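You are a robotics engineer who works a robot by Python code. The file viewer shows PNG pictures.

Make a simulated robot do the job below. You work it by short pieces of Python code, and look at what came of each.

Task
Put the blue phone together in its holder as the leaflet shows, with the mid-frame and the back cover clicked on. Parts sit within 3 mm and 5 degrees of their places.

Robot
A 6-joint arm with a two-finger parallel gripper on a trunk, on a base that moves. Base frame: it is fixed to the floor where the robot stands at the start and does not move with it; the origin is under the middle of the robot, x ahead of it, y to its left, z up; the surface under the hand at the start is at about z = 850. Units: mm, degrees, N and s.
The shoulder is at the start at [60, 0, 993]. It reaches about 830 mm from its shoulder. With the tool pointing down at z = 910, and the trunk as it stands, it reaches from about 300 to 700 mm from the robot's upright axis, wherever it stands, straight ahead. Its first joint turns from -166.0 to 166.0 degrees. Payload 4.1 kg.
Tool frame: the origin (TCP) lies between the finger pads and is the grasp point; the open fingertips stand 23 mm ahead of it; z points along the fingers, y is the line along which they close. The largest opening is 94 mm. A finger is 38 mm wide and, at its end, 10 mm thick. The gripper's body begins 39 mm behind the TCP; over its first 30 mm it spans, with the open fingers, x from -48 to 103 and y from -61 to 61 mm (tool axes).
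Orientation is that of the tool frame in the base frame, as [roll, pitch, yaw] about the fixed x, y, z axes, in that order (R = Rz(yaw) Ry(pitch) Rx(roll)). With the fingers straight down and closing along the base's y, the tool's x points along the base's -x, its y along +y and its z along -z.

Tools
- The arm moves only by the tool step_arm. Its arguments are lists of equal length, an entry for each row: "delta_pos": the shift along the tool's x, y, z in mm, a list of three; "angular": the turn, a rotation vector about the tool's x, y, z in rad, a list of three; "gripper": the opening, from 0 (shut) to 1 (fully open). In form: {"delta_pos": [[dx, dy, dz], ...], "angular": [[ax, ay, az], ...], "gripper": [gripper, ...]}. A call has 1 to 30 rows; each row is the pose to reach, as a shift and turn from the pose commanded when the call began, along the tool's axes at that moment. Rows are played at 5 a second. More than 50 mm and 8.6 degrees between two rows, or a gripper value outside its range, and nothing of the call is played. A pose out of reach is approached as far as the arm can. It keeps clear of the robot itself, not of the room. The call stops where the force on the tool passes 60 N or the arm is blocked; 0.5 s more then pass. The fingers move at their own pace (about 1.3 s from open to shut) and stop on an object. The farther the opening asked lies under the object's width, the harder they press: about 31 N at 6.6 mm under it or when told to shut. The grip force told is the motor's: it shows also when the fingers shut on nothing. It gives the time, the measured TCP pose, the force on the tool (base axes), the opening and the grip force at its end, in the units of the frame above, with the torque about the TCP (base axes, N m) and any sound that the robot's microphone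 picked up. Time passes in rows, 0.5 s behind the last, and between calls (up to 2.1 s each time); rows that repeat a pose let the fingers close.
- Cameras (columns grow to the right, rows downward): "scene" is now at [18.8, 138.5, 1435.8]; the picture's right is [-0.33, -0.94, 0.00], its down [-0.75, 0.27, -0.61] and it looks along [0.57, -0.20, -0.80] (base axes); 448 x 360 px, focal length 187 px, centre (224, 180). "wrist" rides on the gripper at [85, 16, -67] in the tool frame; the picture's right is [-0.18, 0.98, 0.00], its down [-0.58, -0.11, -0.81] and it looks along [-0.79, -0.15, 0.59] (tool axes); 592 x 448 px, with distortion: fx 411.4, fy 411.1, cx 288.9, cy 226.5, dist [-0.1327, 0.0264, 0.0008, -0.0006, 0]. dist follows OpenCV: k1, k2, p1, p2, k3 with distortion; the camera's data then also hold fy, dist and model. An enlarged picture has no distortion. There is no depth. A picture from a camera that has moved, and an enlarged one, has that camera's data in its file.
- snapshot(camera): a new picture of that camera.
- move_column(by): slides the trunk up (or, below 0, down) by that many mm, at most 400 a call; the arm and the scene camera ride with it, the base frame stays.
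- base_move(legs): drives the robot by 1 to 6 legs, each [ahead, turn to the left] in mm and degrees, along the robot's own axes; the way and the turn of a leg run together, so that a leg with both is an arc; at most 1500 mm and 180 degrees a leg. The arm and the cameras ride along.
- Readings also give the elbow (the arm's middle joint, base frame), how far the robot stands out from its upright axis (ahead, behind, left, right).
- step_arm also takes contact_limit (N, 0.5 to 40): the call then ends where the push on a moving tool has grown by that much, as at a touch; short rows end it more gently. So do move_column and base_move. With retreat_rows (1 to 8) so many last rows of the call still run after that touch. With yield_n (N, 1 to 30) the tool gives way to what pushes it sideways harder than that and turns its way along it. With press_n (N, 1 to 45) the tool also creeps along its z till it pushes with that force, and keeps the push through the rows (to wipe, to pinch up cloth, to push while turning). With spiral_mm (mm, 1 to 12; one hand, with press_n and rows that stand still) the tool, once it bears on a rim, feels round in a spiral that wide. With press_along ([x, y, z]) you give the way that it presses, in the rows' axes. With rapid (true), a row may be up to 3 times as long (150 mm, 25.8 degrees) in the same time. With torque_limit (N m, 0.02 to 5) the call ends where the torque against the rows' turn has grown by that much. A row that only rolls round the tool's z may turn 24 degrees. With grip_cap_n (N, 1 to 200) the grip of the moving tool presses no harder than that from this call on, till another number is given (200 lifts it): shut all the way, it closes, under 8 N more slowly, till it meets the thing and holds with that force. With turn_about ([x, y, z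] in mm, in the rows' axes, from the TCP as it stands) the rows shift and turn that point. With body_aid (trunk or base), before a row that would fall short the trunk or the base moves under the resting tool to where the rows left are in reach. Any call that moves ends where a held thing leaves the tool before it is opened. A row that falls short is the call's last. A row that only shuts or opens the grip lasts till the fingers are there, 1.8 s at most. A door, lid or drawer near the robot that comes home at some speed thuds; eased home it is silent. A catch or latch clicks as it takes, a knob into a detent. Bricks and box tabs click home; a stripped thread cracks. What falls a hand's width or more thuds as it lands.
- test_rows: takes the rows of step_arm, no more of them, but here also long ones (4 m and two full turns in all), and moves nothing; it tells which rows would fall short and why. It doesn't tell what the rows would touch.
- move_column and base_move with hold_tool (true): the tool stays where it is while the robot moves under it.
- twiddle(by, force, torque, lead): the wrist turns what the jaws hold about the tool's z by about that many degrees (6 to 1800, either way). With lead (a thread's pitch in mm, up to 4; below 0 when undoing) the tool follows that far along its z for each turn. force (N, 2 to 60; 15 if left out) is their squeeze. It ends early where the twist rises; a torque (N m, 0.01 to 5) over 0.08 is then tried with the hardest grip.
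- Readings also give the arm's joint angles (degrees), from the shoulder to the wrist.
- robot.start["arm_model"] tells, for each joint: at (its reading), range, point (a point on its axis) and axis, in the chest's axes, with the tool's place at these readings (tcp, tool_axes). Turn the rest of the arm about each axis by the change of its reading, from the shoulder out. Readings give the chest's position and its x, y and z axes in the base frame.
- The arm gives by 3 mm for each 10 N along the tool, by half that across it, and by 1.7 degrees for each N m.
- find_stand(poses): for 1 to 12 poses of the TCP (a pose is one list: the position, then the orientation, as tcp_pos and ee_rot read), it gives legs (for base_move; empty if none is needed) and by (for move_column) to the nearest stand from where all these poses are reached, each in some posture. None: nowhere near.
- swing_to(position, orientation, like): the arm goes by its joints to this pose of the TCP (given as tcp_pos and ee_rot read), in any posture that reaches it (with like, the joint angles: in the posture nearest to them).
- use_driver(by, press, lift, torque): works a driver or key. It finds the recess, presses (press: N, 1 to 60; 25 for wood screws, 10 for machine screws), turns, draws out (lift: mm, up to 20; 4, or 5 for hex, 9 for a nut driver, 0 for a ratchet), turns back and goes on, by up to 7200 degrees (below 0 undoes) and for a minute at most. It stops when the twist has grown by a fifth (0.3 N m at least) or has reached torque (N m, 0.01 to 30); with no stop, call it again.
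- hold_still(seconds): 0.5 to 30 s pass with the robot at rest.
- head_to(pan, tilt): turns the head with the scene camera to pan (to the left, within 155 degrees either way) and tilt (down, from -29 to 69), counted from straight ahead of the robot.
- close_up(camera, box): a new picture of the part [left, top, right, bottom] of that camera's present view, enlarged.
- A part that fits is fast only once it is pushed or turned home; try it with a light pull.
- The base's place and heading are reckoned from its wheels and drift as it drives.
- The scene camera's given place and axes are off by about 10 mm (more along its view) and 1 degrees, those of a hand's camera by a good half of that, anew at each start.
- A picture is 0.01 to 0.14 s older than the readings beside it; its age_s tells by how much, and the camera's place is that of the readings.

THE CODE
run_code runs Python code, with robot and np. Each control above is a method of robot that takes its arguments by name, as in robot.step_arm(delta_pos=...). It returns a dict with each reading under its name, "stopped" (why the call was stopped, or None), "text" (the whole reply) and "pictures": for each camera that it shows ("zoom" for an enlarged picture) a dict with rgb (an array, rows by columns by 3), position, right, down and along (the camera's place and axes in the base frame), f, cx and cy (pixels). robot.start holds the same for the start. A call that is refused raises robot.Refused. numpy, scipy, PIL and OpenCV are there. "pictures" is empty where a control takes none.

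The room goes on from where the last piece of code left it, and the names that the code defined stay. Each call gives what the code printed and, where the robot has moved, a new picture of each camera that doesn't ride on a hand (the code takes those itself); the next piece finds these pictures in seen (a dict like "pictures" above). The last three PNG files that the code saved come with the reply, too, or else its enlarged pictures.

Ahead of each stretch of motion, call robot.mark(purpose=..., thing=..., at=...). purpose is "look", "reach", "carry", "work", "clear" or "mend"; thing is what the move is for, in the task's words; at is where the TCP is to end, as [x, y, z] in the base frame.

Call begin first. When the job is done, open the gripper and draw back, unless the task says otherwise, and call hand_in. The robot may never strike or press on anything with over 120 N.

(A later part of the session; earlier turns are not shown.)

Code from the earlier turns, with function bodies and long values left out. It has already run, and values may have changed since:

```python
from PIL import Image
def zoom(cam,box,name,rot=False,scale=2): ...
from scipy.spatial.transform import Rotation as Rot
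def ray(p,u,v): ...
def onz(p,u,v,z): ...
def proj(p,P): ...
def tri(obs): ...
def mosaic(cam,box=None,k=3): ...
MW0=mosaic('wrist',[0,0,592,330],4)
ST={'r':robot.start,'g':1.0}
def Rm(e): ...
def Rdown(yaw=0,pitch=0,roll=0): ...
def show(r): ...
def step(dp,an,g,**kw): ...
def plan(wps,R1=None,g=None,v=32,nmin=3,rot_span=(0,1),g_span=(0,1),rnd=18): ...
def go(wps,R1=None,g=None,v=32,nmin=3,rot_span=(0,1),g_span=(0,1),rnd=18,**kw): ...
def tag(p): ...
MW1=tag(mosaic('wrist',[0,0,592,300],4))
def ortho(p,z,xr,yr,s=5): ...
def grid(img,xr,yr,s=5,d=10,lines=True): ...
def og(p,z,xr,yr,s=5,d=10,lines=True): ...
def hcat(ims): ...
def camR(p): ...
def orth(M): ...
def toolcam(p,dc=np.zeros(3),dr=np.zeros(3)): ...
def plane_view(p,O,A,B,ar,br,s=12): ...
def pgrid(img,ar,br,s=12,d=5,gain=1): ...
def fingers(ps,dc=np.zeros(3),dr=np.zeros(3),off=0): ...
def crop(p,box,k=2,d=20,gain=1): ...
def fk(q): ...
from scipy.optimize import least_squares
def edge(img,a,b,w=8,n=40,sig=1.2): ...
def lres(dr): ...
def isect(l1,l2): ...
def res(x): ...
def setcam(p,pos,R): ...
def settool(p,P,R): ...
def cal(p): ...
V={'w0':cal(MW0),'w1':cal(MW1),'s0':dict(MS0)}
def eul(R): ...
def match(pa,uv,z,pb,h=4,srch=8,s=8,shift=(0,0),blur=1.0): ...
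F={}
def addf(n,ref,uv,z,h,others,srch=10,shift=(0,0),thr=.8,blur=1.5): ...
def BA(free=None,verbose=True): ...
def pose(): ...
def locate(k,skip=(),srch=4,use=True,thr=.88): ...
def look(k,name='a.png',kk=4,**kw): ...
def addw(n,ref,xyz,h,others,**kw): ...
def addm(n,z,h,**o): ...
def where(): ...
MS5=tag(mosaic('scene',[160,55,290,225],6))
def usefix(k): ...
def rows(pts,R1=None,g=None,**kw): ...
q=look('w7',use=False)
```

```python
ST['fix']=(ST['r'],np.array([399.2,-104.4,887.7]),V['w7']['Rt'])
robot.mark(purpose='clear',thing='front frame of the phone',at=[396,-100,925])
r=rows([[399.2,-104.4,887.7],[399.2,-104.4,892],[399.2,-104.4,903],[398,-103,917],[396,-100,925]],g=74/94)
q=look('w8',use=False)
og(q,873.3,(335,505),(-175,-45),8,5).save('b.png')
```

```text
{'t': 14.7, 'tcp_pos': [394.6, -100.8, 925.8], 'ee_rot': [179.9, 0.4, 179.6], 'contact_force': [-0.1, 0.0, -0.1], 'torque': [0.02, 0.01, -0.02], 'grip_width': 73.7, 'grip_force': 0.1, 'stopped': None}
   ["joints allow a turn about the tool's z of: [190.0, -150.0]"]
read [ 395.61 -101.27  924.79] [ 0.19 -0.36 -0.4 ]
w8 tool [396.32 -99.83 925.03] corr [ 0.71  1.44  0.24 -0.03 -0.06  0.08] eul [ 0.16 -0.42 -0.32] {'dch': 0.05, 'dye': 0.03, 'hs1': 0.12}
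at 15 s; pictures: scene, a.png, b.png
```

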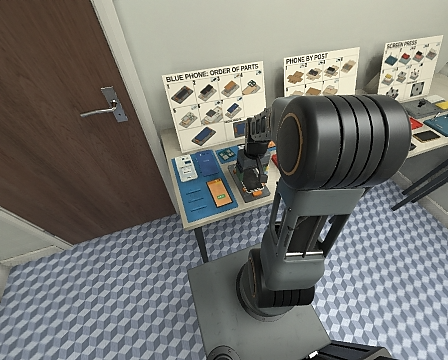

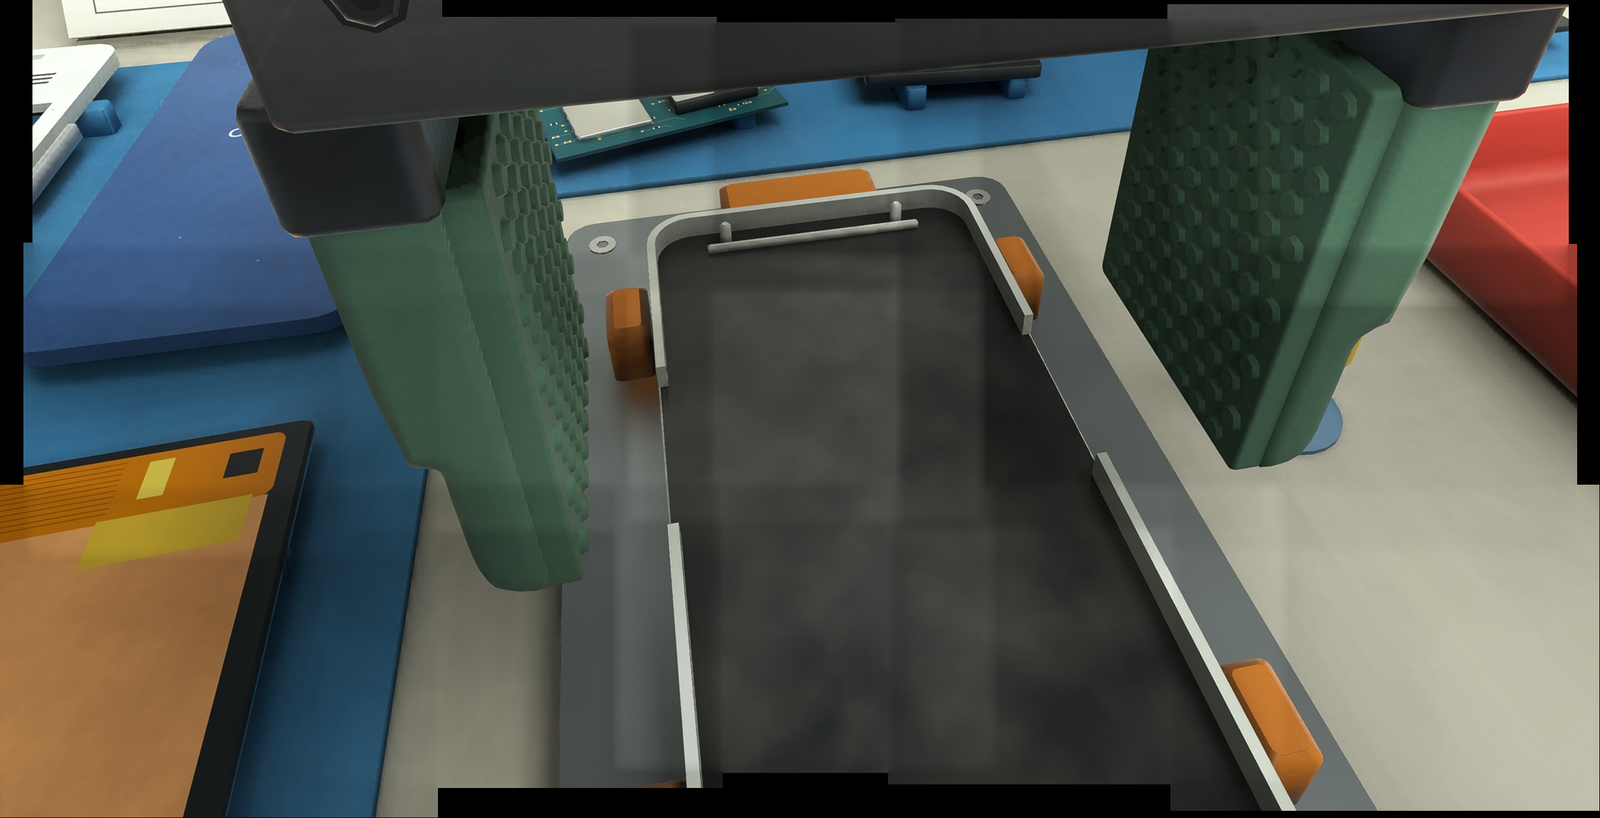

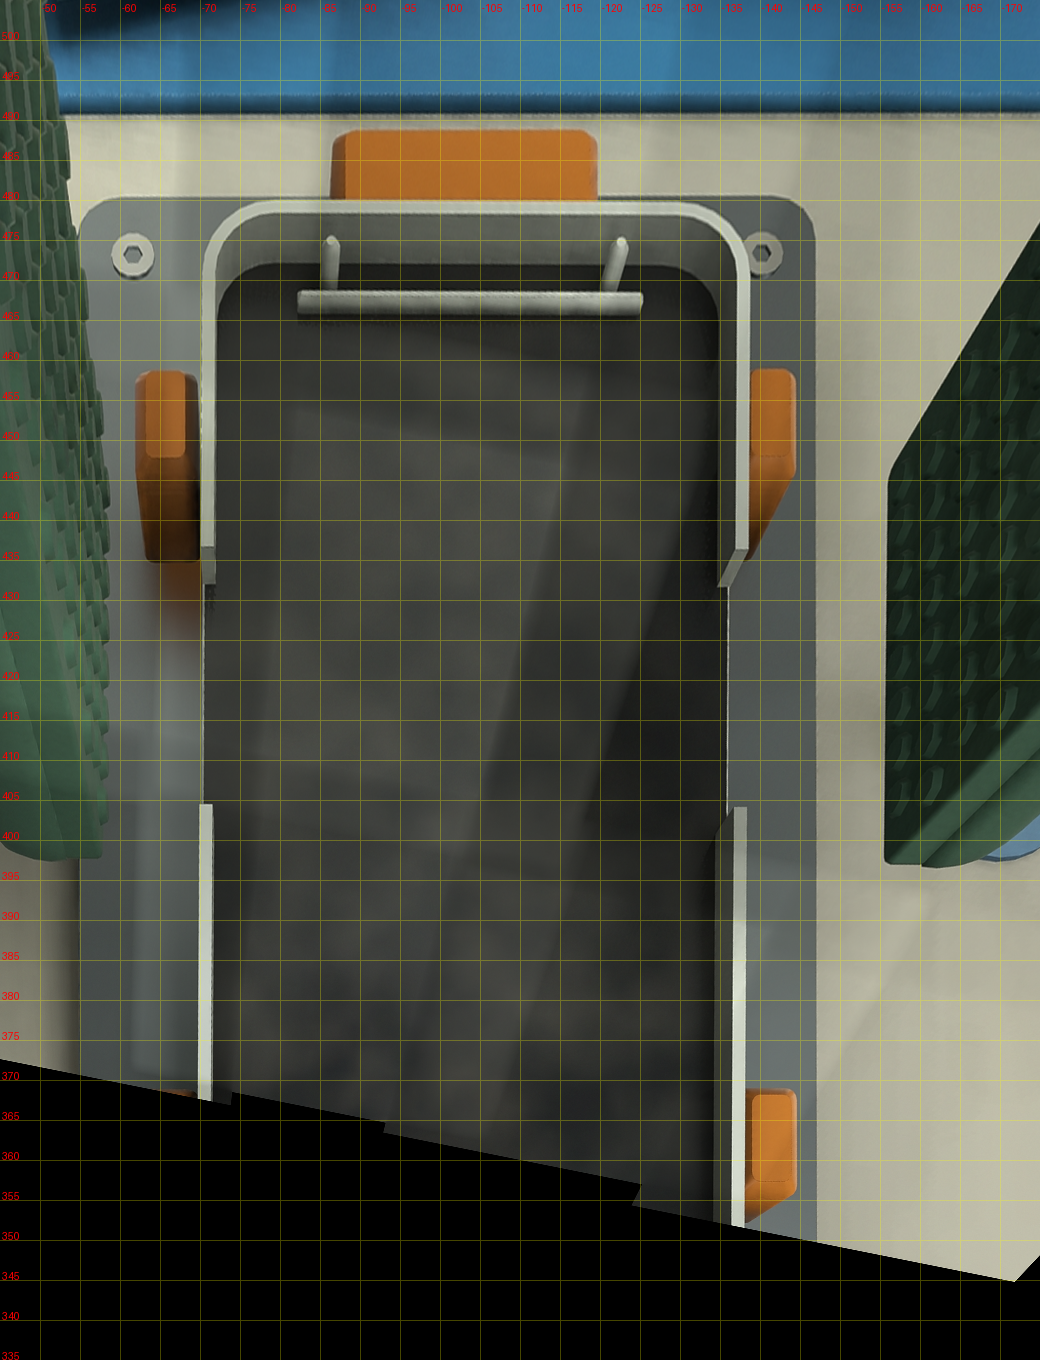

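```python
def wl(k,z,a,b,w=0.8):
    q=V[k] if isinstance(k,str) else k;s=12
    xr=(min(a[0],b[0])-4,max(a[0],b[0])+4);yr=(min(a[1],b[1])-4,max(a[1],b[1])+4)
    im=ortho(q,z,xr,yr,s);f=lambda p:((yr[1]-p[1])*s,(xr[1]-p[0])*s);g=lambda u:np.array([xr[1]-u[1]/s,yr[1]-u[0]/s])
    e=edge(im,f(a),f(b),w*s);A,B=g(e[0]),g(e[1]);d=B-A
    ang=(np.degrees(np.arctan2(d[1],d[0]))+45)%90-45
    print('  line',A,B,'ang %.2f'%ang,'n',e[3]);return A,B
def rect(ls):
    l,r_,f_,n_=ls;c=np.array([isect(l,f_),isect(r_,f_),isect(r_,n_),isect(l,n_)])
    print('centre',c.mean(0),'width',np.linalg.norm(c[0]-c[1]),np.linalg.norm(c[2]-c[3]),'len',np.linalg.norm(c[0]-c[3]),np.linalg.norm(c[1]-c[2]));return c
addw('hs2b','w8',[473.4,-140.8,873.3],1.8,['w0','w6'],srch=8,thr=.7)
for n,xy,z,h in [('gnl',(404.4,-70.7),873.3,1.5),('gnr',(404.1,-137.5),873.3,1.5),('gfl',(436.7,-71),873.3,1.3),('gfr',(436.3,-137.7),873.3,1.3),('gp1',(475,-86.4),873.3,1.2),('gp2',(474.8,-122.6),873.3,1.2),('st1',(458,-143.6),870.5,1.8),('st2',(368.3,-143.6),870.5,1.8),('st3',(458,-67.5),870.5,1.5),('st4',(448.2,-67.5),870.5,1.5)]:
    addf(n,'w8',proj(V['w8'],[*xy,873.3])[0],z,h,['w6'] if n[0]=='s' else [],srch=2.5)
addf('cd1','w1',proj(MW1,[506.3,24.2,860])[0],862.4,1.5,['w0','w5','w6','w8'],srch=3,thr=.7)
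addf('cd2','w1',proj(MW1,[494.6,5.1,860])[0],862.4,1.5,['w0','w5','w6','w8'],srch=3,thr=.7)
addf('dyc','w1',proj(V['w1'],[423.3,0,862])[0],860.2,2,['w5','w6','w8'],srch=3)
addf('dfr','w1',proj(V['w1'],[445,-2,862])[0],860.2,1.6,['w0','w5','w6','w8'],srch=3)
addf('bsc','w0',proj(MW0,[534.5,-63.5,860])[0],860.7,2,['w8'],srch=3)
F.pop('hs2b');
for k in('w4','w7'):
    for f in F.values(): f['obs'].pop(k,None)
BA()
og(V['w1'],860.2,(320,460),(-20,70),8,5).save('a.png')
```

```text
hs2b w0 0.42; hs2b w6 0.48; 






st1 w6 0.91; 
st2 w6 0.95; 
st3 w6 0.92; 
st4 w6 0.97; 
cd1 w0 0.96; cd1 w5 0.96; cd1 w6 0.97; cd1 w8 0.97; 
cd2 w0 0.98; cd2 w5 0.96; cd2 w6 0.96; cd2 w8 0.97; 
dyc w5 0.98; dyc w6 0.98; dyc w8 0.99; 
dfr w0 1.0; dfr w5 1.0; dfr w6 1.0; dfr w8 1.0; 
bsc w8 0.96; 
mfl [593.07 123.88 863.23] {'w1': 0.1, 'w0': 0.1, 's0': 0.0}
msp [592.67  92.84 863.23] {'w1': 0.1, 'w0': 0.1, 's0': 0.0}
ms1 [556.45 102.91 863.26] {'w1': 0.0, 'w0': 0.0, 's0': 0.0}
ms2 [556.3   89.9  863.26] {'w1': 0.0, 'w0': 0.0, 's0': 0.0}
mre [485.72  90.95 863.12] {'w1': 0.0, 'w0': 0.1, 's0': 0.1}
mpl [547.01 126.54 858.41] {'w1': 0.0, 'w0': 0.0, 's0': 0.1}
mtx [538.76 119.89 858.42] {'w1': 0.1, 'w0': 0.0, 's0': 0.1}
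mla [516.6   95.25 858.36] {'w1': 0.1, 'w0': 0.1, 's0': 0.0}
cfl [593.14  35.23 861.6 ] {'w1': 0.0, 'w0': 0.1, 's0': 0.1}
csp [592.23   4.04 861.61] {'w1': 0.4, 'w0': 0.3, 's0': 0.2}
ctx [553.41  22.16 861.64] {'w1': 0.0, 'w0': 0.0, 's0': 0.1}
dch [441.12   1.71 859.57] {'w1': 0.1, 'w0': 0.1, 's0': 0.0, 'w5': 0.1, 'w6': 0.2, 'w8': 0.2}
dye [441.77  15.41 859.56] {'w1': 0.1, 'w0': 0.1, 's0': 0.1, 'w5': 0.5, 'w8': 0.5}
dnew [366.89  20.97 859.59] {'w1': 0.0, 's0': 0.0}
dco [335.16  -6.67 859.44] {'w1': 0.0, 's0': 0.1}
bsh [566.66 -52.46 859.92] {'w1': 0.1, 'w0': 0.0, 's0': 0.3}
mat1 [618.73 154.93 850.2 ] {'w1': 0.3, 'w0': 0.4, 's0': 0.1}
mat2 [605.9  -37.91 850.09] {'w1': 0.1, 'w0': 0.2, 's0': 0.6}
hs1 [491.91 -60.28 858.27] {'w0': 0.0, 's0': 0.1, 'w8': 0.0}
bs2 [546.68 -62.05 860.06] {'w0': 0.0, 's0': 0.0}
bco [ 544.64 -108.76  858.01] {'w0': 0.1, 's0': 0.3}
lc [639.13 105.15 855.36] {'w0': 0.1, 's0': 0.3}
dN [367.07  30.77 859.52] {'w1': 0.0, 'w2': 0.0, 's0': 0.1}
dfl [444.13  49.64 859.57] {'w1': 0.1, 'w2': 0.2, 'w3': 0.1}
fnl [381.56 142.76 863.39] {'w1': 0.2, 'w2': 0.3, 'w3': 0.1}
fnr [382.96  76.2  863.48] {'w1': 0.1, 'w2': 0.2, 'w3': 0.1}
fp1 [452.44 128.87 863.66] {'w1': 0.0, 'w2': 0.0}
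fp2 [453.19  92.88 863.61] {'w1': 0.2, 'w2': 0.2}
ffr [415.47  76.11 863.59] {'w1': 0.2, 'w2': 0.2, 'w3': 0.2}
ffl [414.19 144.25 863.56] {'w1': 0.1, 'w2': 0.2, 'w3': 0.2}
ffrb [415.45  76.1  858.71] {'w1': 0.2, 'w2': 0.2, 'w3': 0.1}
fflb [414.12 142.56 858.78] {'w1': 0.2, 'w2': 0.4, 'w3': 0.5}
st1 [ 459.28 -144.71  871.51] {'w8': 2.4, 'w6': 1.2}
st2 [ 369.31 -146.02  869.65] {'w8': 0.2, 'w6': 0.2}
st3 [460.05 -67.93 870.92] {'w8': 0.2, 'w6': 0.2}
st4 [449.47 -68.09 871.51] {'w8': 0.9, 'w6': 0.7}
cd1 [509.21  31.39 861.64] {'w1': 0.0, 'w0': 0.1, 'w5': 0.0, 'w6': 0.1, 'w8': 0.1}
cd2 [497.29  12.16 861.62] {'w1': 0.1, 'w0': 0.1, 'w5': 0.1, 'w6': 0.2, 'w8': 0.2}
dyc [424.74  -1.43 859.6 ] {'w1': 0.0, 'w5': 0.2, 'w6': 0.1, 'w8': 0.4}
dfr [446.6   -3.44 859.61] {'w1': 0.1, 'w0': 0.1, 'w5': 0.2, 'w6': 0.1, 'w8': 0.1}
bsc [536.3  -56.7  859.81] {'w0': 0.0, 'w8': 0.0}
w0 (array([ 401.65,  156.73, 1157.72]), array([ 0.08, -0.34, -0.03]), array([-0.01,  0.02,  0.05]))
w1 (array([352.1 , 101.52, 986.22]), array([ 0.02, -0.11, -0.43]), array([ 0.02, -0.03,  0.12]))
s0 [-0.18  0.27  0.41 -0.    0.03 -0.05]
w2 (array([381.37, 108.16, 890.24]), array([-0.16,  0.11, -0.5 ]), array([-0.1 ,  0.27,  1.15]))
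w3 (array([378.93, 109.3 , 877.85]), array([-1.7 ,  0.54,  0.23]), array([ 0.18, -0.38,  1.16]))
w4 (array([380.34, 108.93, 877.84]), array([0., 0., 0.]), array([ 0.14, -0.39,  1.11]))
w5 (array([ 398.6 , -104.21,  896.65]), array([ 0.27, -0.24,  0.7 ]), array([ 0.23, -0.32,  0.14]))
w6 (array([ 399.21, -104.61,  888.36]), array([ 0.58, -0.69,  0.06]), array([ 0.19, -0.34,  0.11]))
w7 (array([ 398.63, -104.  ,  888.3 ]), array([0., 0., 0.]), array([ 0.22, -0.31,  0.23]))
w8 (array([ 395.88, -100.48,  924.8 ]), array([0.27, 0.79, 0.02]), array([ 0.24, -0.38, -0.34]))
at 15 s; pictures: a.png
```

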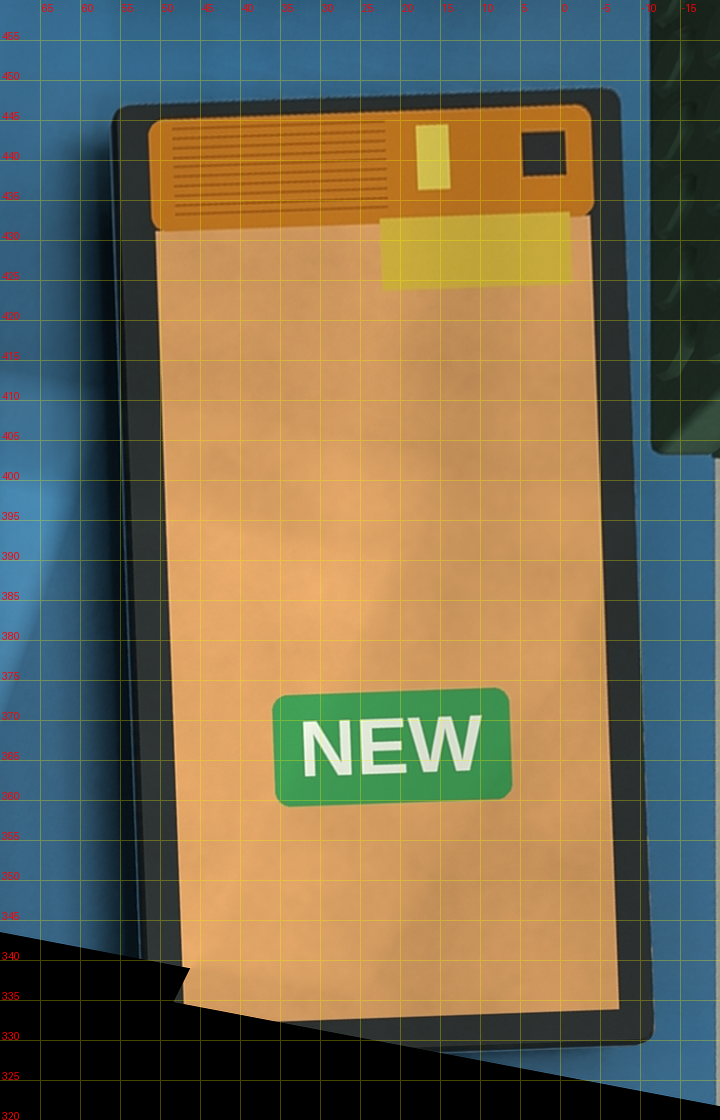

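```python
for n in('st1','st2','st3','st4'):F.pop(n)
V.pop('w4');V.pop('w7')
BA(verbose=False)
z=F['dch']['X'][2];print(z,F['dco']['X'])
l=wl('w1',z,(345,47.2),(428,50.3));r_=wl('w1',z,(338,-7.6),(430,-4.3));n_=wl('w1',z,(332.7,33),(334,-6));f_=wl('w1',z,(445.7,48),(447.4,-1))
rect([l,r_,f_,n_])
l=wl('w1',z,(345,51.5),(440,54.9),.5);r_=wl('w1',z,(338,-11.9),(440,-8.1));n_=wl('w1',z,(329,15),(329.8,-8),.4);f_=wl('w1',z,(447.6,50),(449.5,-4))
rect([l,r_,f_,n_])
hcat([og(V['w3'],z,(320,365),(25,70),16,5,False),og(V['w6'],z,(410,455),(-25,20),16,5,False)]).point(lambda v:min(255,v*2)).save('a.png')
og(V['w8'],873.3,(345,490),(-150,-60),9,5).save('b.png')
```

```text
w0 (array([ 401.64,  156.74, 1157.72]), array([ 0.06, -0.33, -0.04]), array([-0.02,  0.02,  0.05]))
w1 (array([352.1 , 101.52, 986.22]), array([ 0.02, -0.11, -0.43]), array([ 0.01, -0.03,  0.12]))
s0 [ 0.01  0.05  0.01 -0.    0.   -0.  ]
w2 (array([381.37, 108.15, 890.25]), array([-0.16,  0.1 , -0.5 ]), array([-0.1 ,  0.27,  1.15]))
w3 (array([378.94, 109.29, 877.85]), array([-1.7 ,  0.54,  0.23]), array([ 0.18, -0.38,  1.16]))
w5 (array([ 398.61, -104.22,  896.65]), array([ 0.28, -0.24,  0.7 ]), array([ 0.23, -0.32,  0.14]))
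w6 (array([ 399.25, -104.66,  888.36]), array([ 0.63, -0.74,  0.05]), array([ 0.22, -0.32,  0.13]))
w8 (array([ 395.84, -100.42,  924.8 ]), array([0.23, 0.84, 0.02]), array([ 0.22, -0.39, -0.36]))
859.5804326822689 [335.16  -6.68 859.45]
  line [345.    47.24] [428.    50.26] ang 2.09 n 40
  line [338.    -7.61] [430.    -4.27] ang 2.08 n 40
  line [332.63  33.  ] [334.05  -6.  ] ang 2.08 n 40
  line [445.72  48.  ] [447.49  -1.  ] ang 2.07 n 40
centre [389.86  21.57] width 54.57203235246175 54.55829183816685 len 113.5657326733642 113.54913895118838
  line [345.    51.53] [440.  55.] ang 2.09 n 40
  line [338.   -11.91] [440.    -8.21] ang 2.08 n 40
  line [328.74  14.99] [329.58  -8.01] ang 2.08 n 40
  line [447.62  50.  ] [449.56  -4.  ] ang 2.06 n 38
centre [388.58  21.52] width 63.169237948110805 63.136043322969066 len 120.07163031070354 120.04482096556598
at 15 s; pictures: a.png, b.png
```

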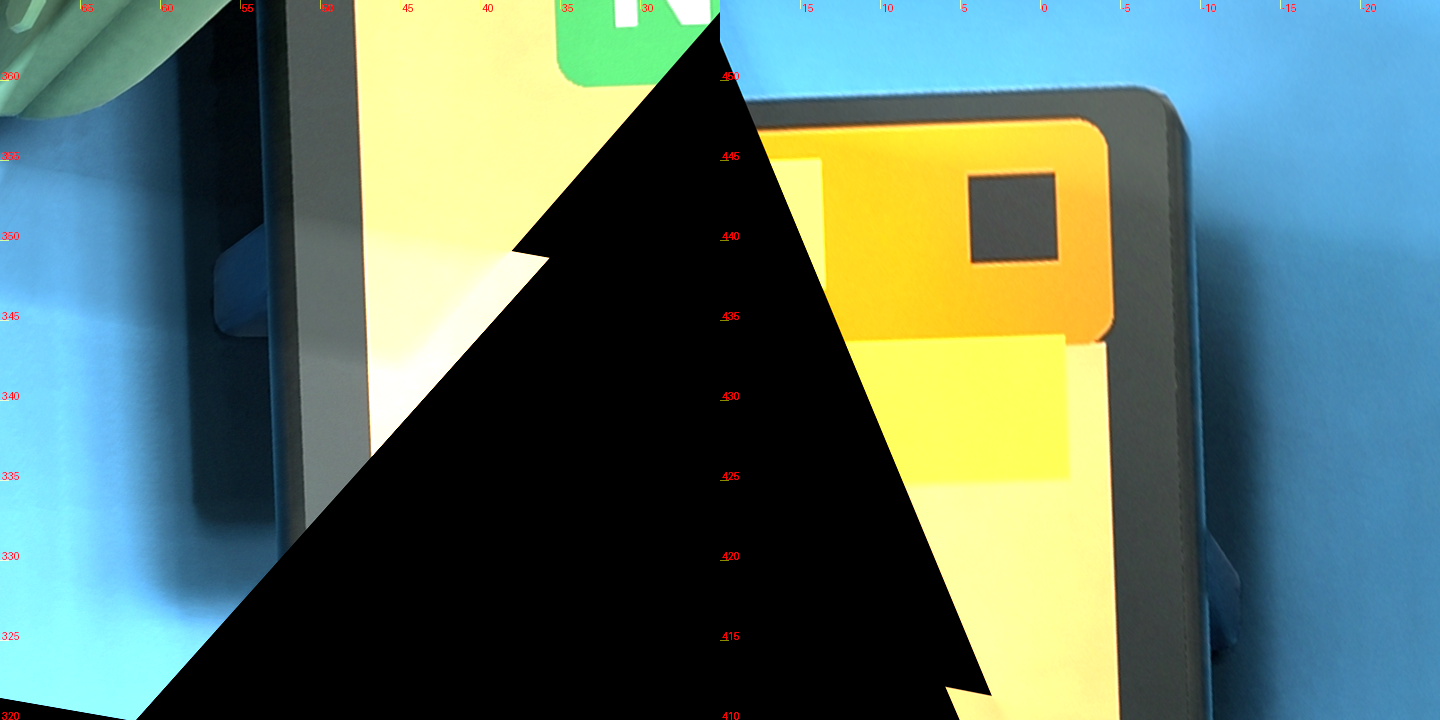

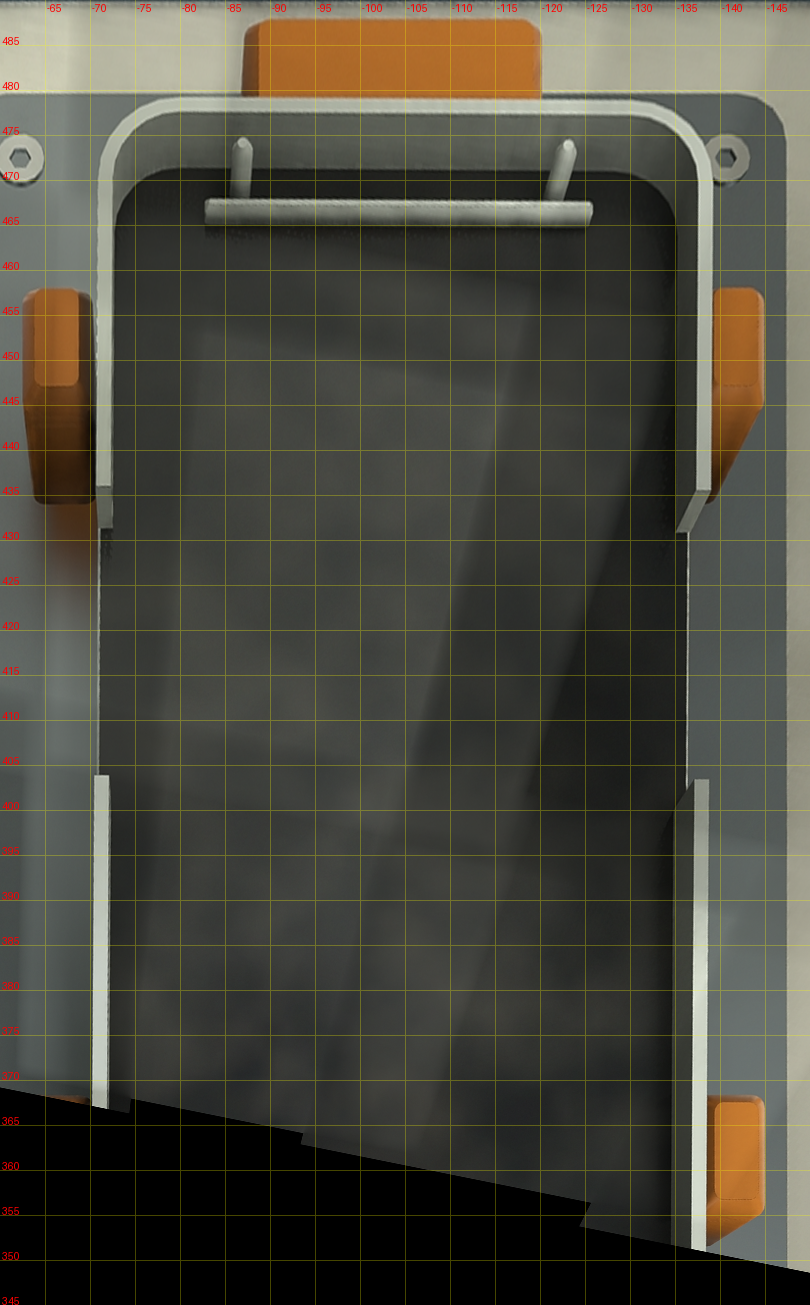

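```python
for n in F:
    if n.startswith('g'):F[n]['X']=onz(V['w8'],*F[n]['obs']['w8'],873.5)
usefix('w8')
robot.mark(purpose='reach',thing='new display',at=[383,21.3,880.1])
r=go([[383,21.3,915],[383,21.3,884]],Rdown(2.08),rnd=22,rot_span=(0,.8))
q=look('w9')
print(pose()[0])
```

```text
{'t': 16.4, 'tcp_pos': [381.9, 18.9, 884.2], 'ee_rot': [-179.8, -0.1, -177.8], 'contact_force': [-0.1, -0.2, -0.8], 'torque': [-0.01, 0.02, 0.01], 'grip_width': 73.7, 'grip_force': 0.0, 'stopped': None}
   ["joints allow a turn about the tool's z of: [170.0, -170.0]"]
read [382.47  19.9  882.75] [-0.2   0.07  2.17]
w9 tool [383.12  20.01 883.04] corr [ 0.65  0.11  0.29 -0.01  0.02  0.02] eul [-0.21  0.09  2.19] {'dch': 0.01, 'dye': 0.03, 'dnew': 0.03, 'dco': 0.02, 'dN': 0.01, 'dfl': 0.03, 'dyc': 0.03, 'dfr': 0.02}
[383.12  20.01 883.04]
at 16 s; pictures: scene, a.png
```

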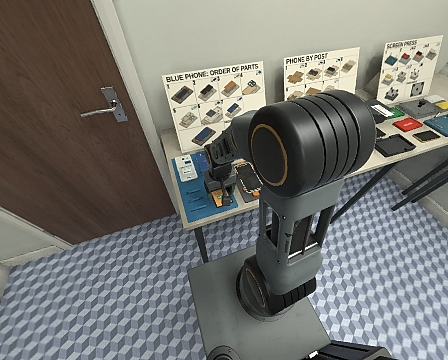

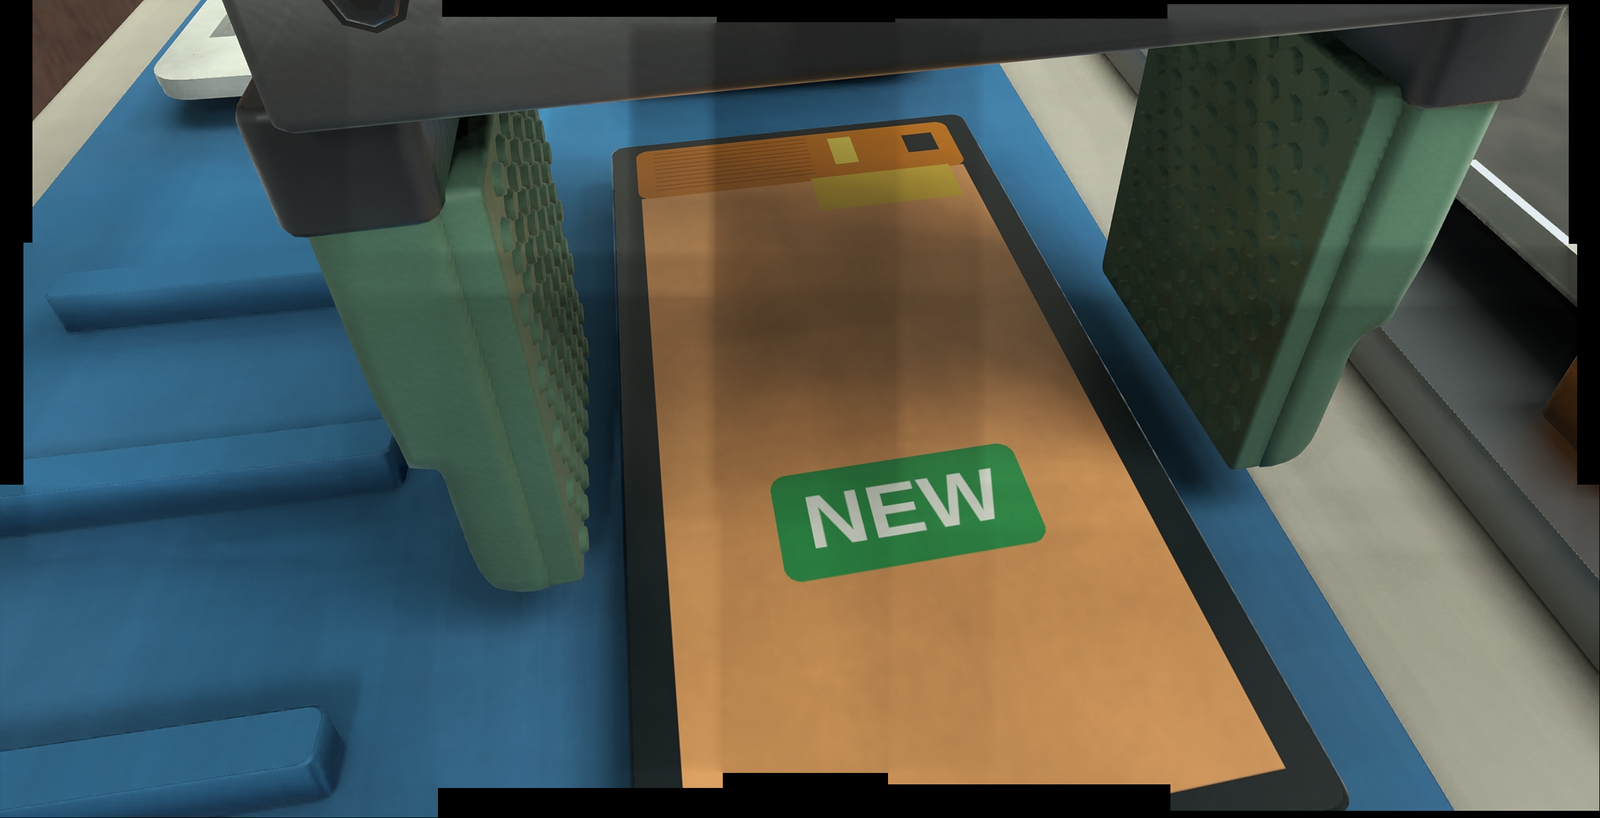

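```python
r=rows([[383.1,21.0,881.2],[383.1,21.3,879.85]],g=68/94)
q=look('w10')
```

```text
{'t': 17.1, 'tcp_pos': [381.1, 21.6, 881.5], 'ee_rot': [-179.8, -0.1, -177.8], 'contact_force': [0.1, 0.5, 0.3], 'torque': [-0.01, -0.01, -0.02], 'grip_width': 68.5, 'grip_force': 0.2, 'stopped': None}
   ["joints allow a turn about the tool's z of: [170.0, -170.0]"]
read [382.53  22.91 880.06] [-0.35  0.09  2.09]
w10 tool [382.79  22.46 880.45] corr [ 0.26 -0.44  0.39  0.15 -0.06  0.13] eul [-0.21  0.03  2.22] {'dch': 0.05, 'dye': 0.05, 'dnew': 0.03, 'dco': 0.15, 'dN': 0.01, 'dfl': 0.03, 'gnl': 0.3, 'dyc': 0.11, 'dfr': 0.06}
at 17 s; pictures: scene, a.png
```

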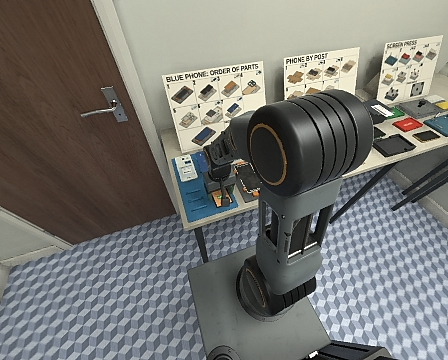

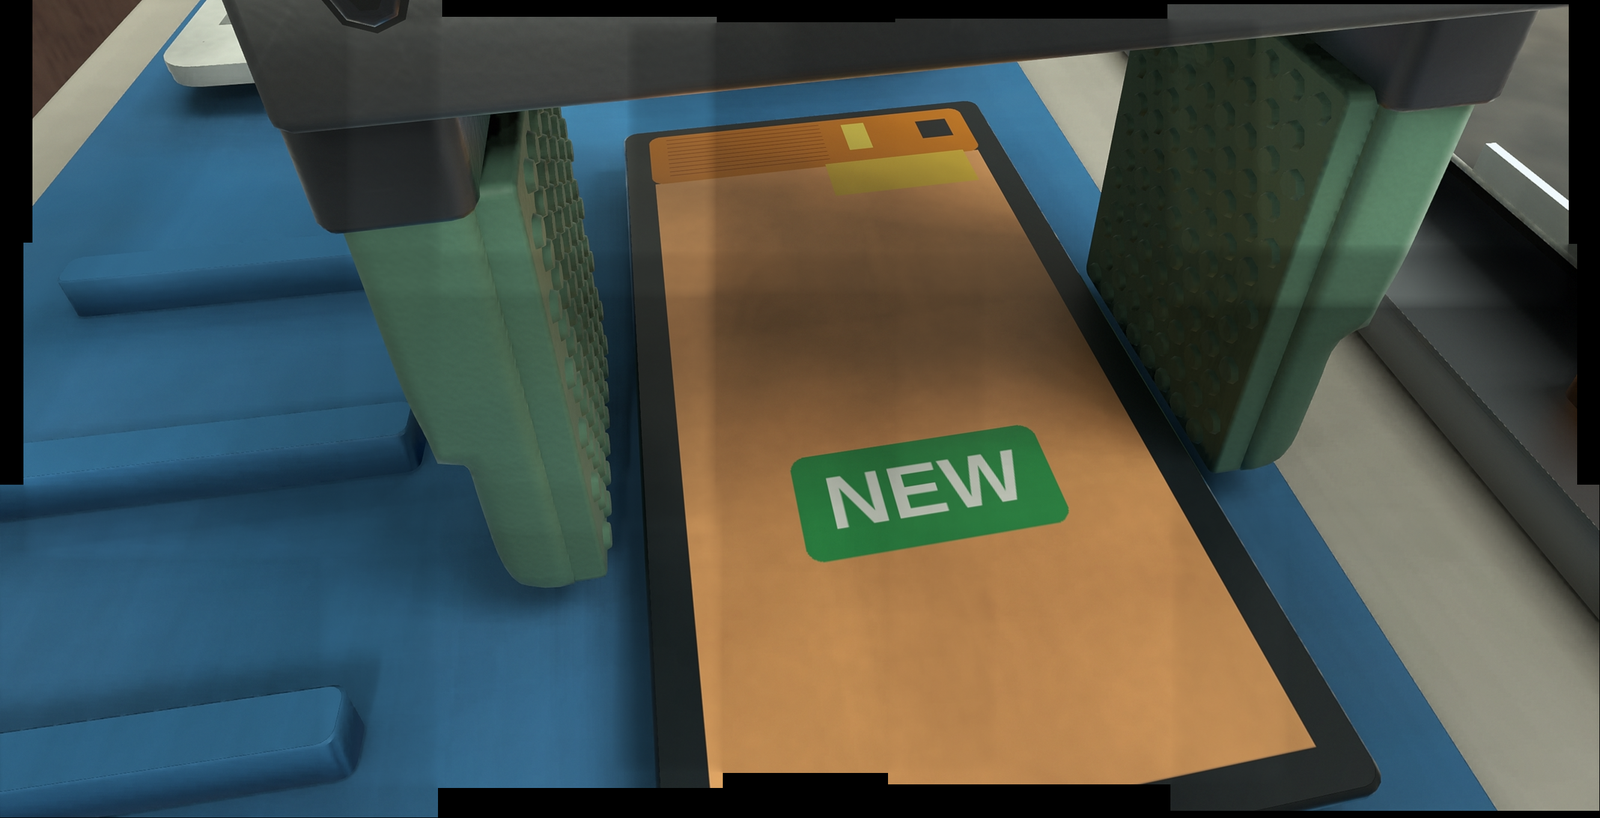

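```python
P,R=pose()
r=rows([P+[0,-.4,-.5]]*3,g=56/94,grip_cap_n=12)
def part_pose(k,names,srch=4,thr=.85):
    # rigid pose of a part (features with stored X) relative to the tool, as the tool pose that would see it at its stored place
    q=dict(V[k]);obs=[]
    if 'guess' in ST: settool(q,*ST['guess'])
    for n in names:
        f=F[n];a,c=match(V[f['ref']],f['obs'][f['ref']],f['X'][2],q,f['h'],srch,blur=1.5)
        if c>thr: obs.append((n,a))
    X=np.array([F[n]['X'] for n,a in obs]);U=np.array([a for n,a in obs]);P0,R0=q['Pt'].copy(),q['Rt'].copy()
    def res(x):
        settool(q,P0+x[:3],Rot.from_rotvec(np.radians(x[3:])).as_matrix()@R0)
        return np.r_[((proj(q,X)-U)/0.6).ravel(),x[:3]/5,x[3:]/1]
    s=least_squares(res,np.zeros(6),loss='soft_l1');e=res(s.x)
    print('tool rel. part',q['Pt'],eul(q['Rt']),{n:round(float(np.linalg.norm(e[2*i:2*i+2]))*.6,1) for i,(n,a) in enumerate(obs)})
    ST['guess']=(q['Pt'].copy(),q['Rt'].copy());return q
q=look('w11',skip=('d','g'),use=False)
DN=[n for n in F if n[0]=='d']
ST['guess']=(V['w10']['Pt'],V['w10']['Rt'])
part_pose('w10',DN);qd=part_pose('w11',DN)
```

```text
{'t': 18.5, 'tcp_pos': [383.0, 22.0, 881.7], 'ee_rot': [-179.7, -0.1, -177.8], 'contact_force': [0.1, 0.2, 0.0], 'torque': [-0.01, -0.01, 0.01], 'grip_width': 63.1, 'grip_force': 11.7, 'stopped': None}
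   ['mean force: [0.3, -0.09, 0.25]', "joints allow a turn about the tool's z of: [170.0, -170.0]"]
read [383.93  21.93 880.76] [-0.29  0.01  2.13]
no features
tool rel. part [382.67  22.52 880.63] [-0.27  0.08  2.2 ] {'dch': 0.1, 'dye': 0.2, 'dnew': 0.3, 'dco': 0.0, 'dN': 0.2, 'dfl': 0.0, 'dyc': 0.6, 'dfr': 0.1}
tool rel. part [383.73  21.5  879.57] [-0.42  0.05  2.1 ] {'dch': 0.1, 'dye': 0.2, 'dnew': 0.2, 'dco': 0.1, 'dN': 0.2, 'dfl': 0.3, 'dfr': 0.0}
at 19 s; pictures: scene, a.png
```

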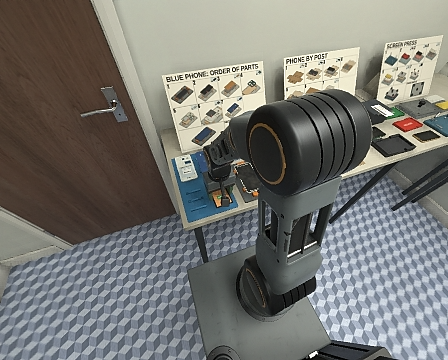

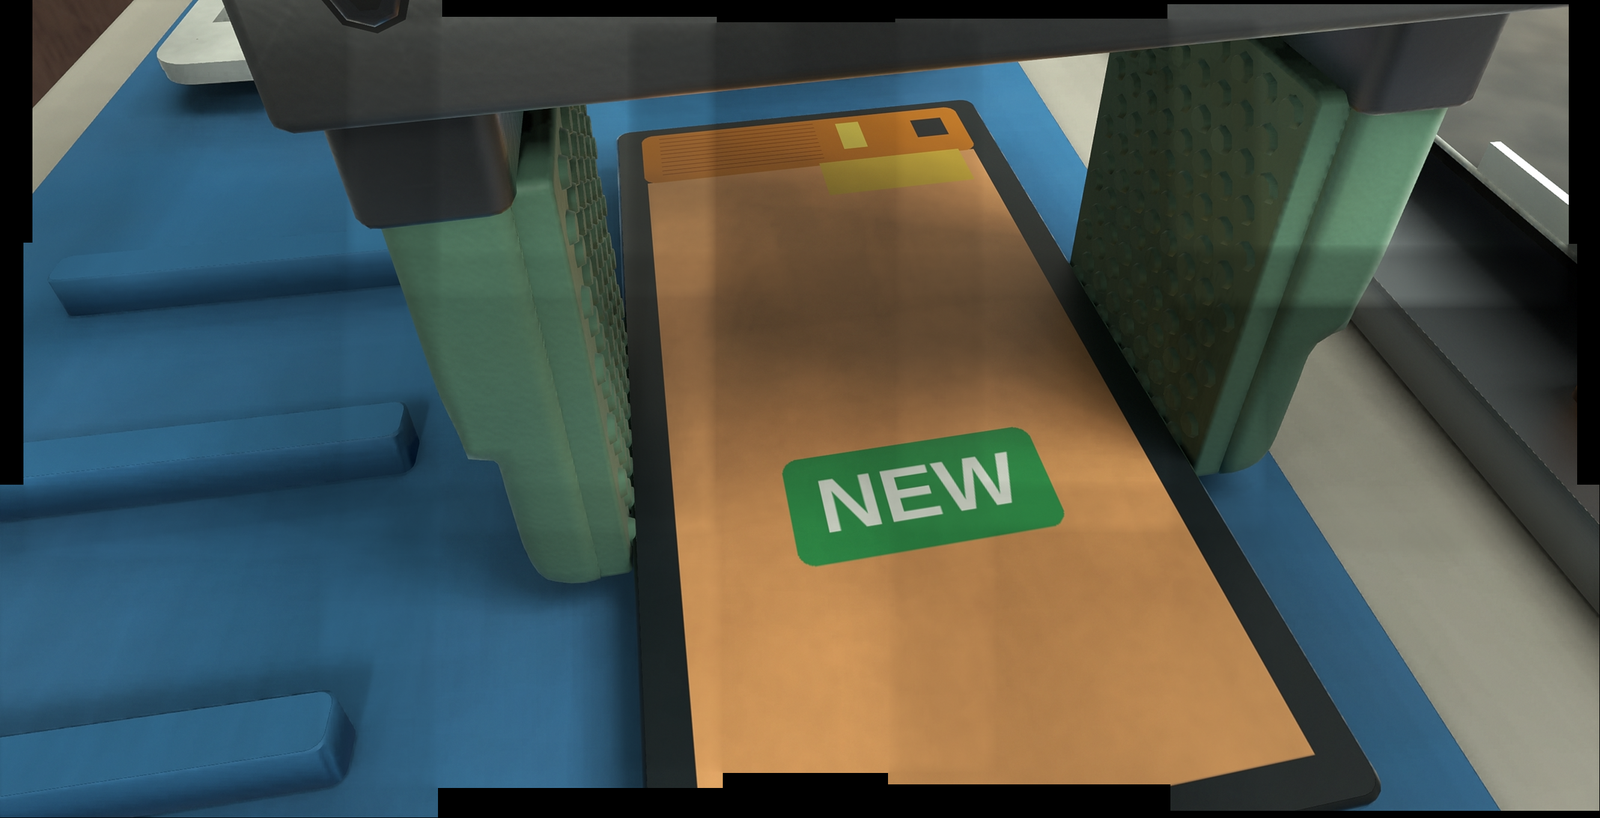

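```python
for n in DN:F[n]['gone']=True
ST['fix']=(ST['r'],np.array([383.4,21.9,879.7]),qd['Rt'].copy())
robot.mark(purpose='carry',thing='new display',at=[404.3,-104.5,896.6])
r=go([[383.4,21.9,918],[404.3,-104.5,918],[404.3,-104.5,900]],Rdown(-0.4,0,-0.2),rnd=18,rot_span=(.15,.85))
q=look('w12');qd=part_pose('w12',DN)
og(q,873.5,(345,490),(-150,-60),9,5).save('b.png')
```

```text
{'t': 20.8, 'tcp_pos': [404.6, -105.8, 898.0], 'ee_rot': [179.8, -0.1, 180.0], 'contact_force': [-0.3, 0.0, -0.7], 'torque': [0.02, -0.01, 0.02], 'grip_width': 63.1, 'grip_force': 11.4, 'stopped': None}
   ["joints allow a turn about the tool's z of: [190.0, -150.0]"]
read [ 404.69 -105.24  898.2 ] [0.14 0.11 0.06]
w12 tool [ 404.7  -105.    898.45] corr [ 0.01  0.24  0.25  0.01 -0.01  0.  ] eul [0.16 0.1  0.06] {'cd1': 0.01, 'cd2': 0.01}
tool rel. part [383.69  21.49 879.6 ] [-0.4   0.05  2.11] {'dch': 0.2, 'dye': 0.2, 'dnew': 0.3, 'dco': 0.1, 'dN': 0.2, 'dfl': 0.1, 'dyc': 1.9, 'dfr': 0.0}
at 21 s; pictures: scene, a.png, b.png
```

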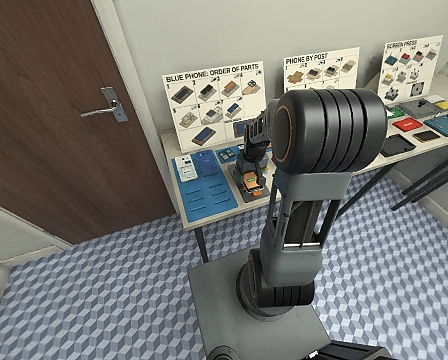

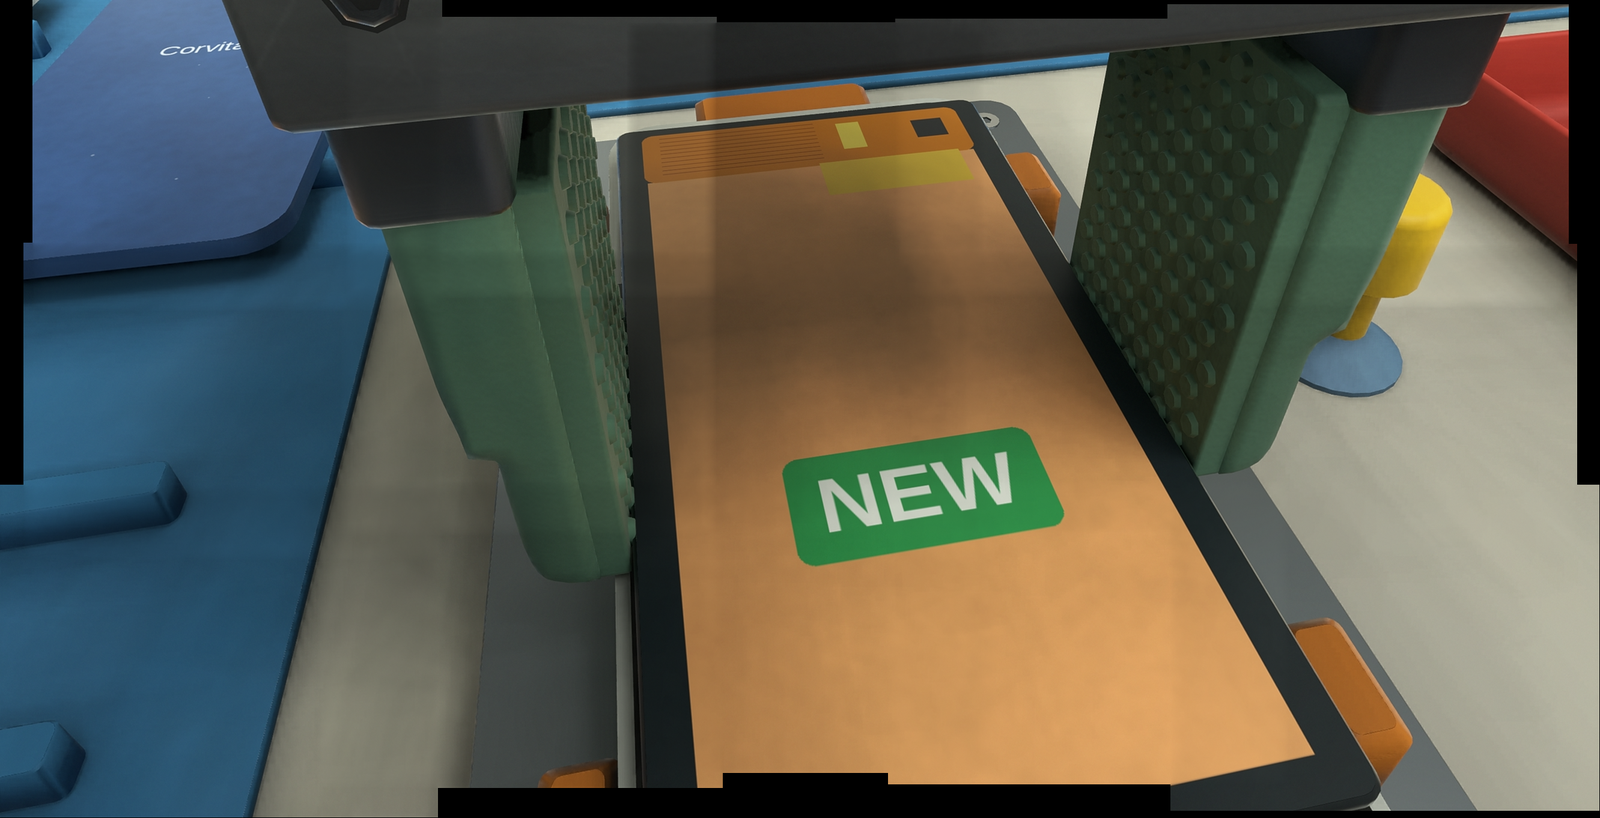

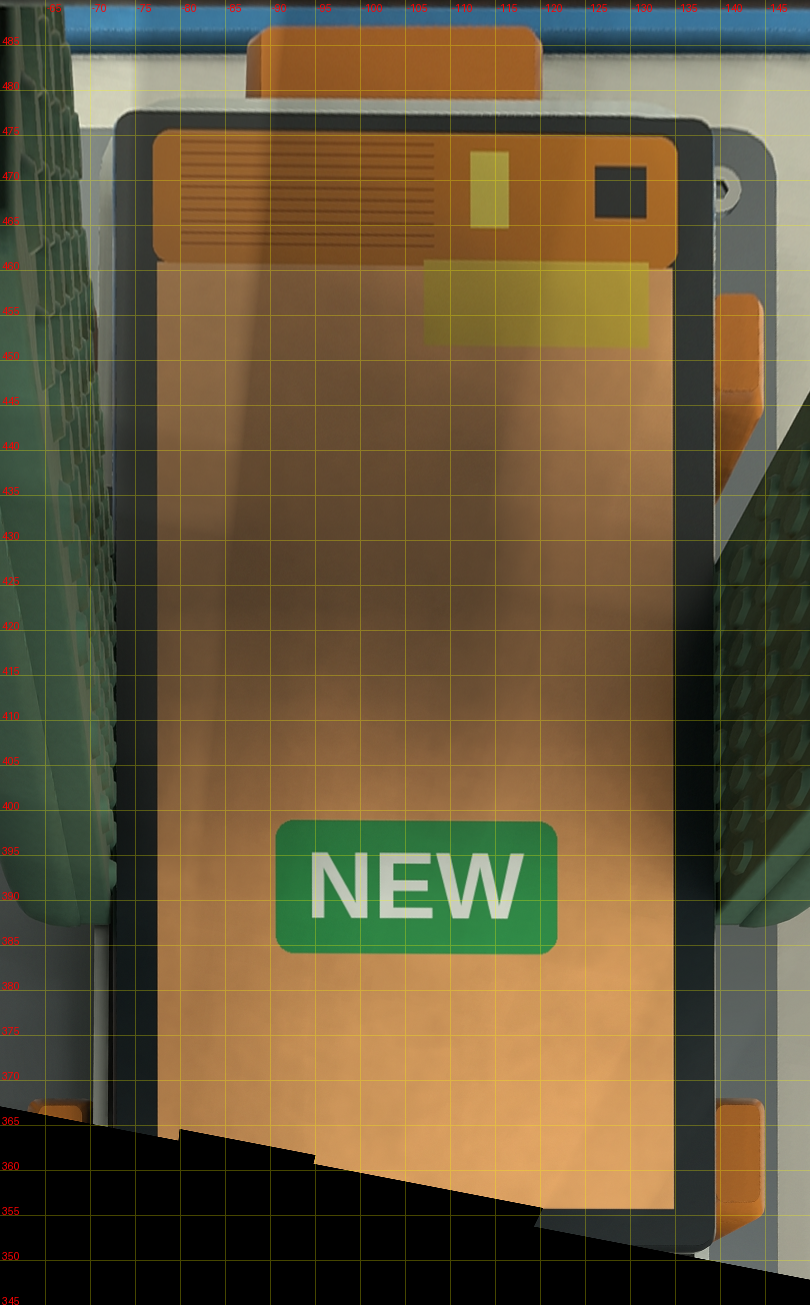

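```python
P,R=pose()
r=rows([P+[-.1,0.05,-1],P+[-.2,0.1,-1.8],P+[-.2,0.1,-2.4]],Rdown(-0.15)@Rdown().T@R,contact_limit=2.5)
q=look('w13');qd=part_pose('w13',DN)
og(q,873.5,(345,490),(-150,-60),9,5).save('b.png')
def held(q,qd,X): return q['Pt']+q['Rt']@qd['Rt'].T@(np.array(X)-qd['Pt'])
print(held(q,qd,[388.9,21.53,857.7]),eul(q['Rt']@qd['Rt'].T@Rdown(2.08)))
for k in('w8','w13'):
    wl(k,873.5,(479,-90),(479,-118));wl(k,873.5,(369,-70.3),(385,-70.3))
```

```text
{'t': 21.6, 'tcp_pos': [403.8, -105.3, 899.3], 'ee_rot': [179.8, -0.1, 179.4], 'contact_force': [0.3, -0.2, -0.1], 'torque': [-0.02, 0.02, 0.01], 'grip_width': 63.1, 'grip_force': 11.7, 'stopped': None}
   ["joints allow a turn about the tool's z of: [190.0, -150.0]"]
read [ 404.5  -105.09  897.9 ] [ 0.23  0.16 -0.38]
w13 tool [ 404.29 -104.84  897.76] corr [-0.21  0.25 -0.13  0.    0.    0.01] eul [ 0.23  0.16 -0.37] {'cd1': 0.01, 'cd2': 0.02}
tool rel. part [383.7   21.48 879.57] [-0.4   0.03  2.12] {'dch': 0.1, 'dye': 0.2, 'dnew': 0.3, 'dco': 0.1, 'dN': 0.2, 'dfl': 0.1, 'dyc': 0.3, 'dfr': 0.0}
[ 409.44 -104.78  875.89] [ 0.62  0.13 -0.41]
  line [478.96 -90.  ] [ 478.76 -118.  ] ang -0.40 n 40
  line [369.   -70.21] [385.   -70.31] ang -0.38 n 40
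  line [479.17 -90.  ] [ 478.96 -118.  ] ang -0.43 n 40
  line [369.   -70.39] [385.   -70.47] ang -0.32 n 40
at 22 s; pictures: scene, a.png, b.png
```

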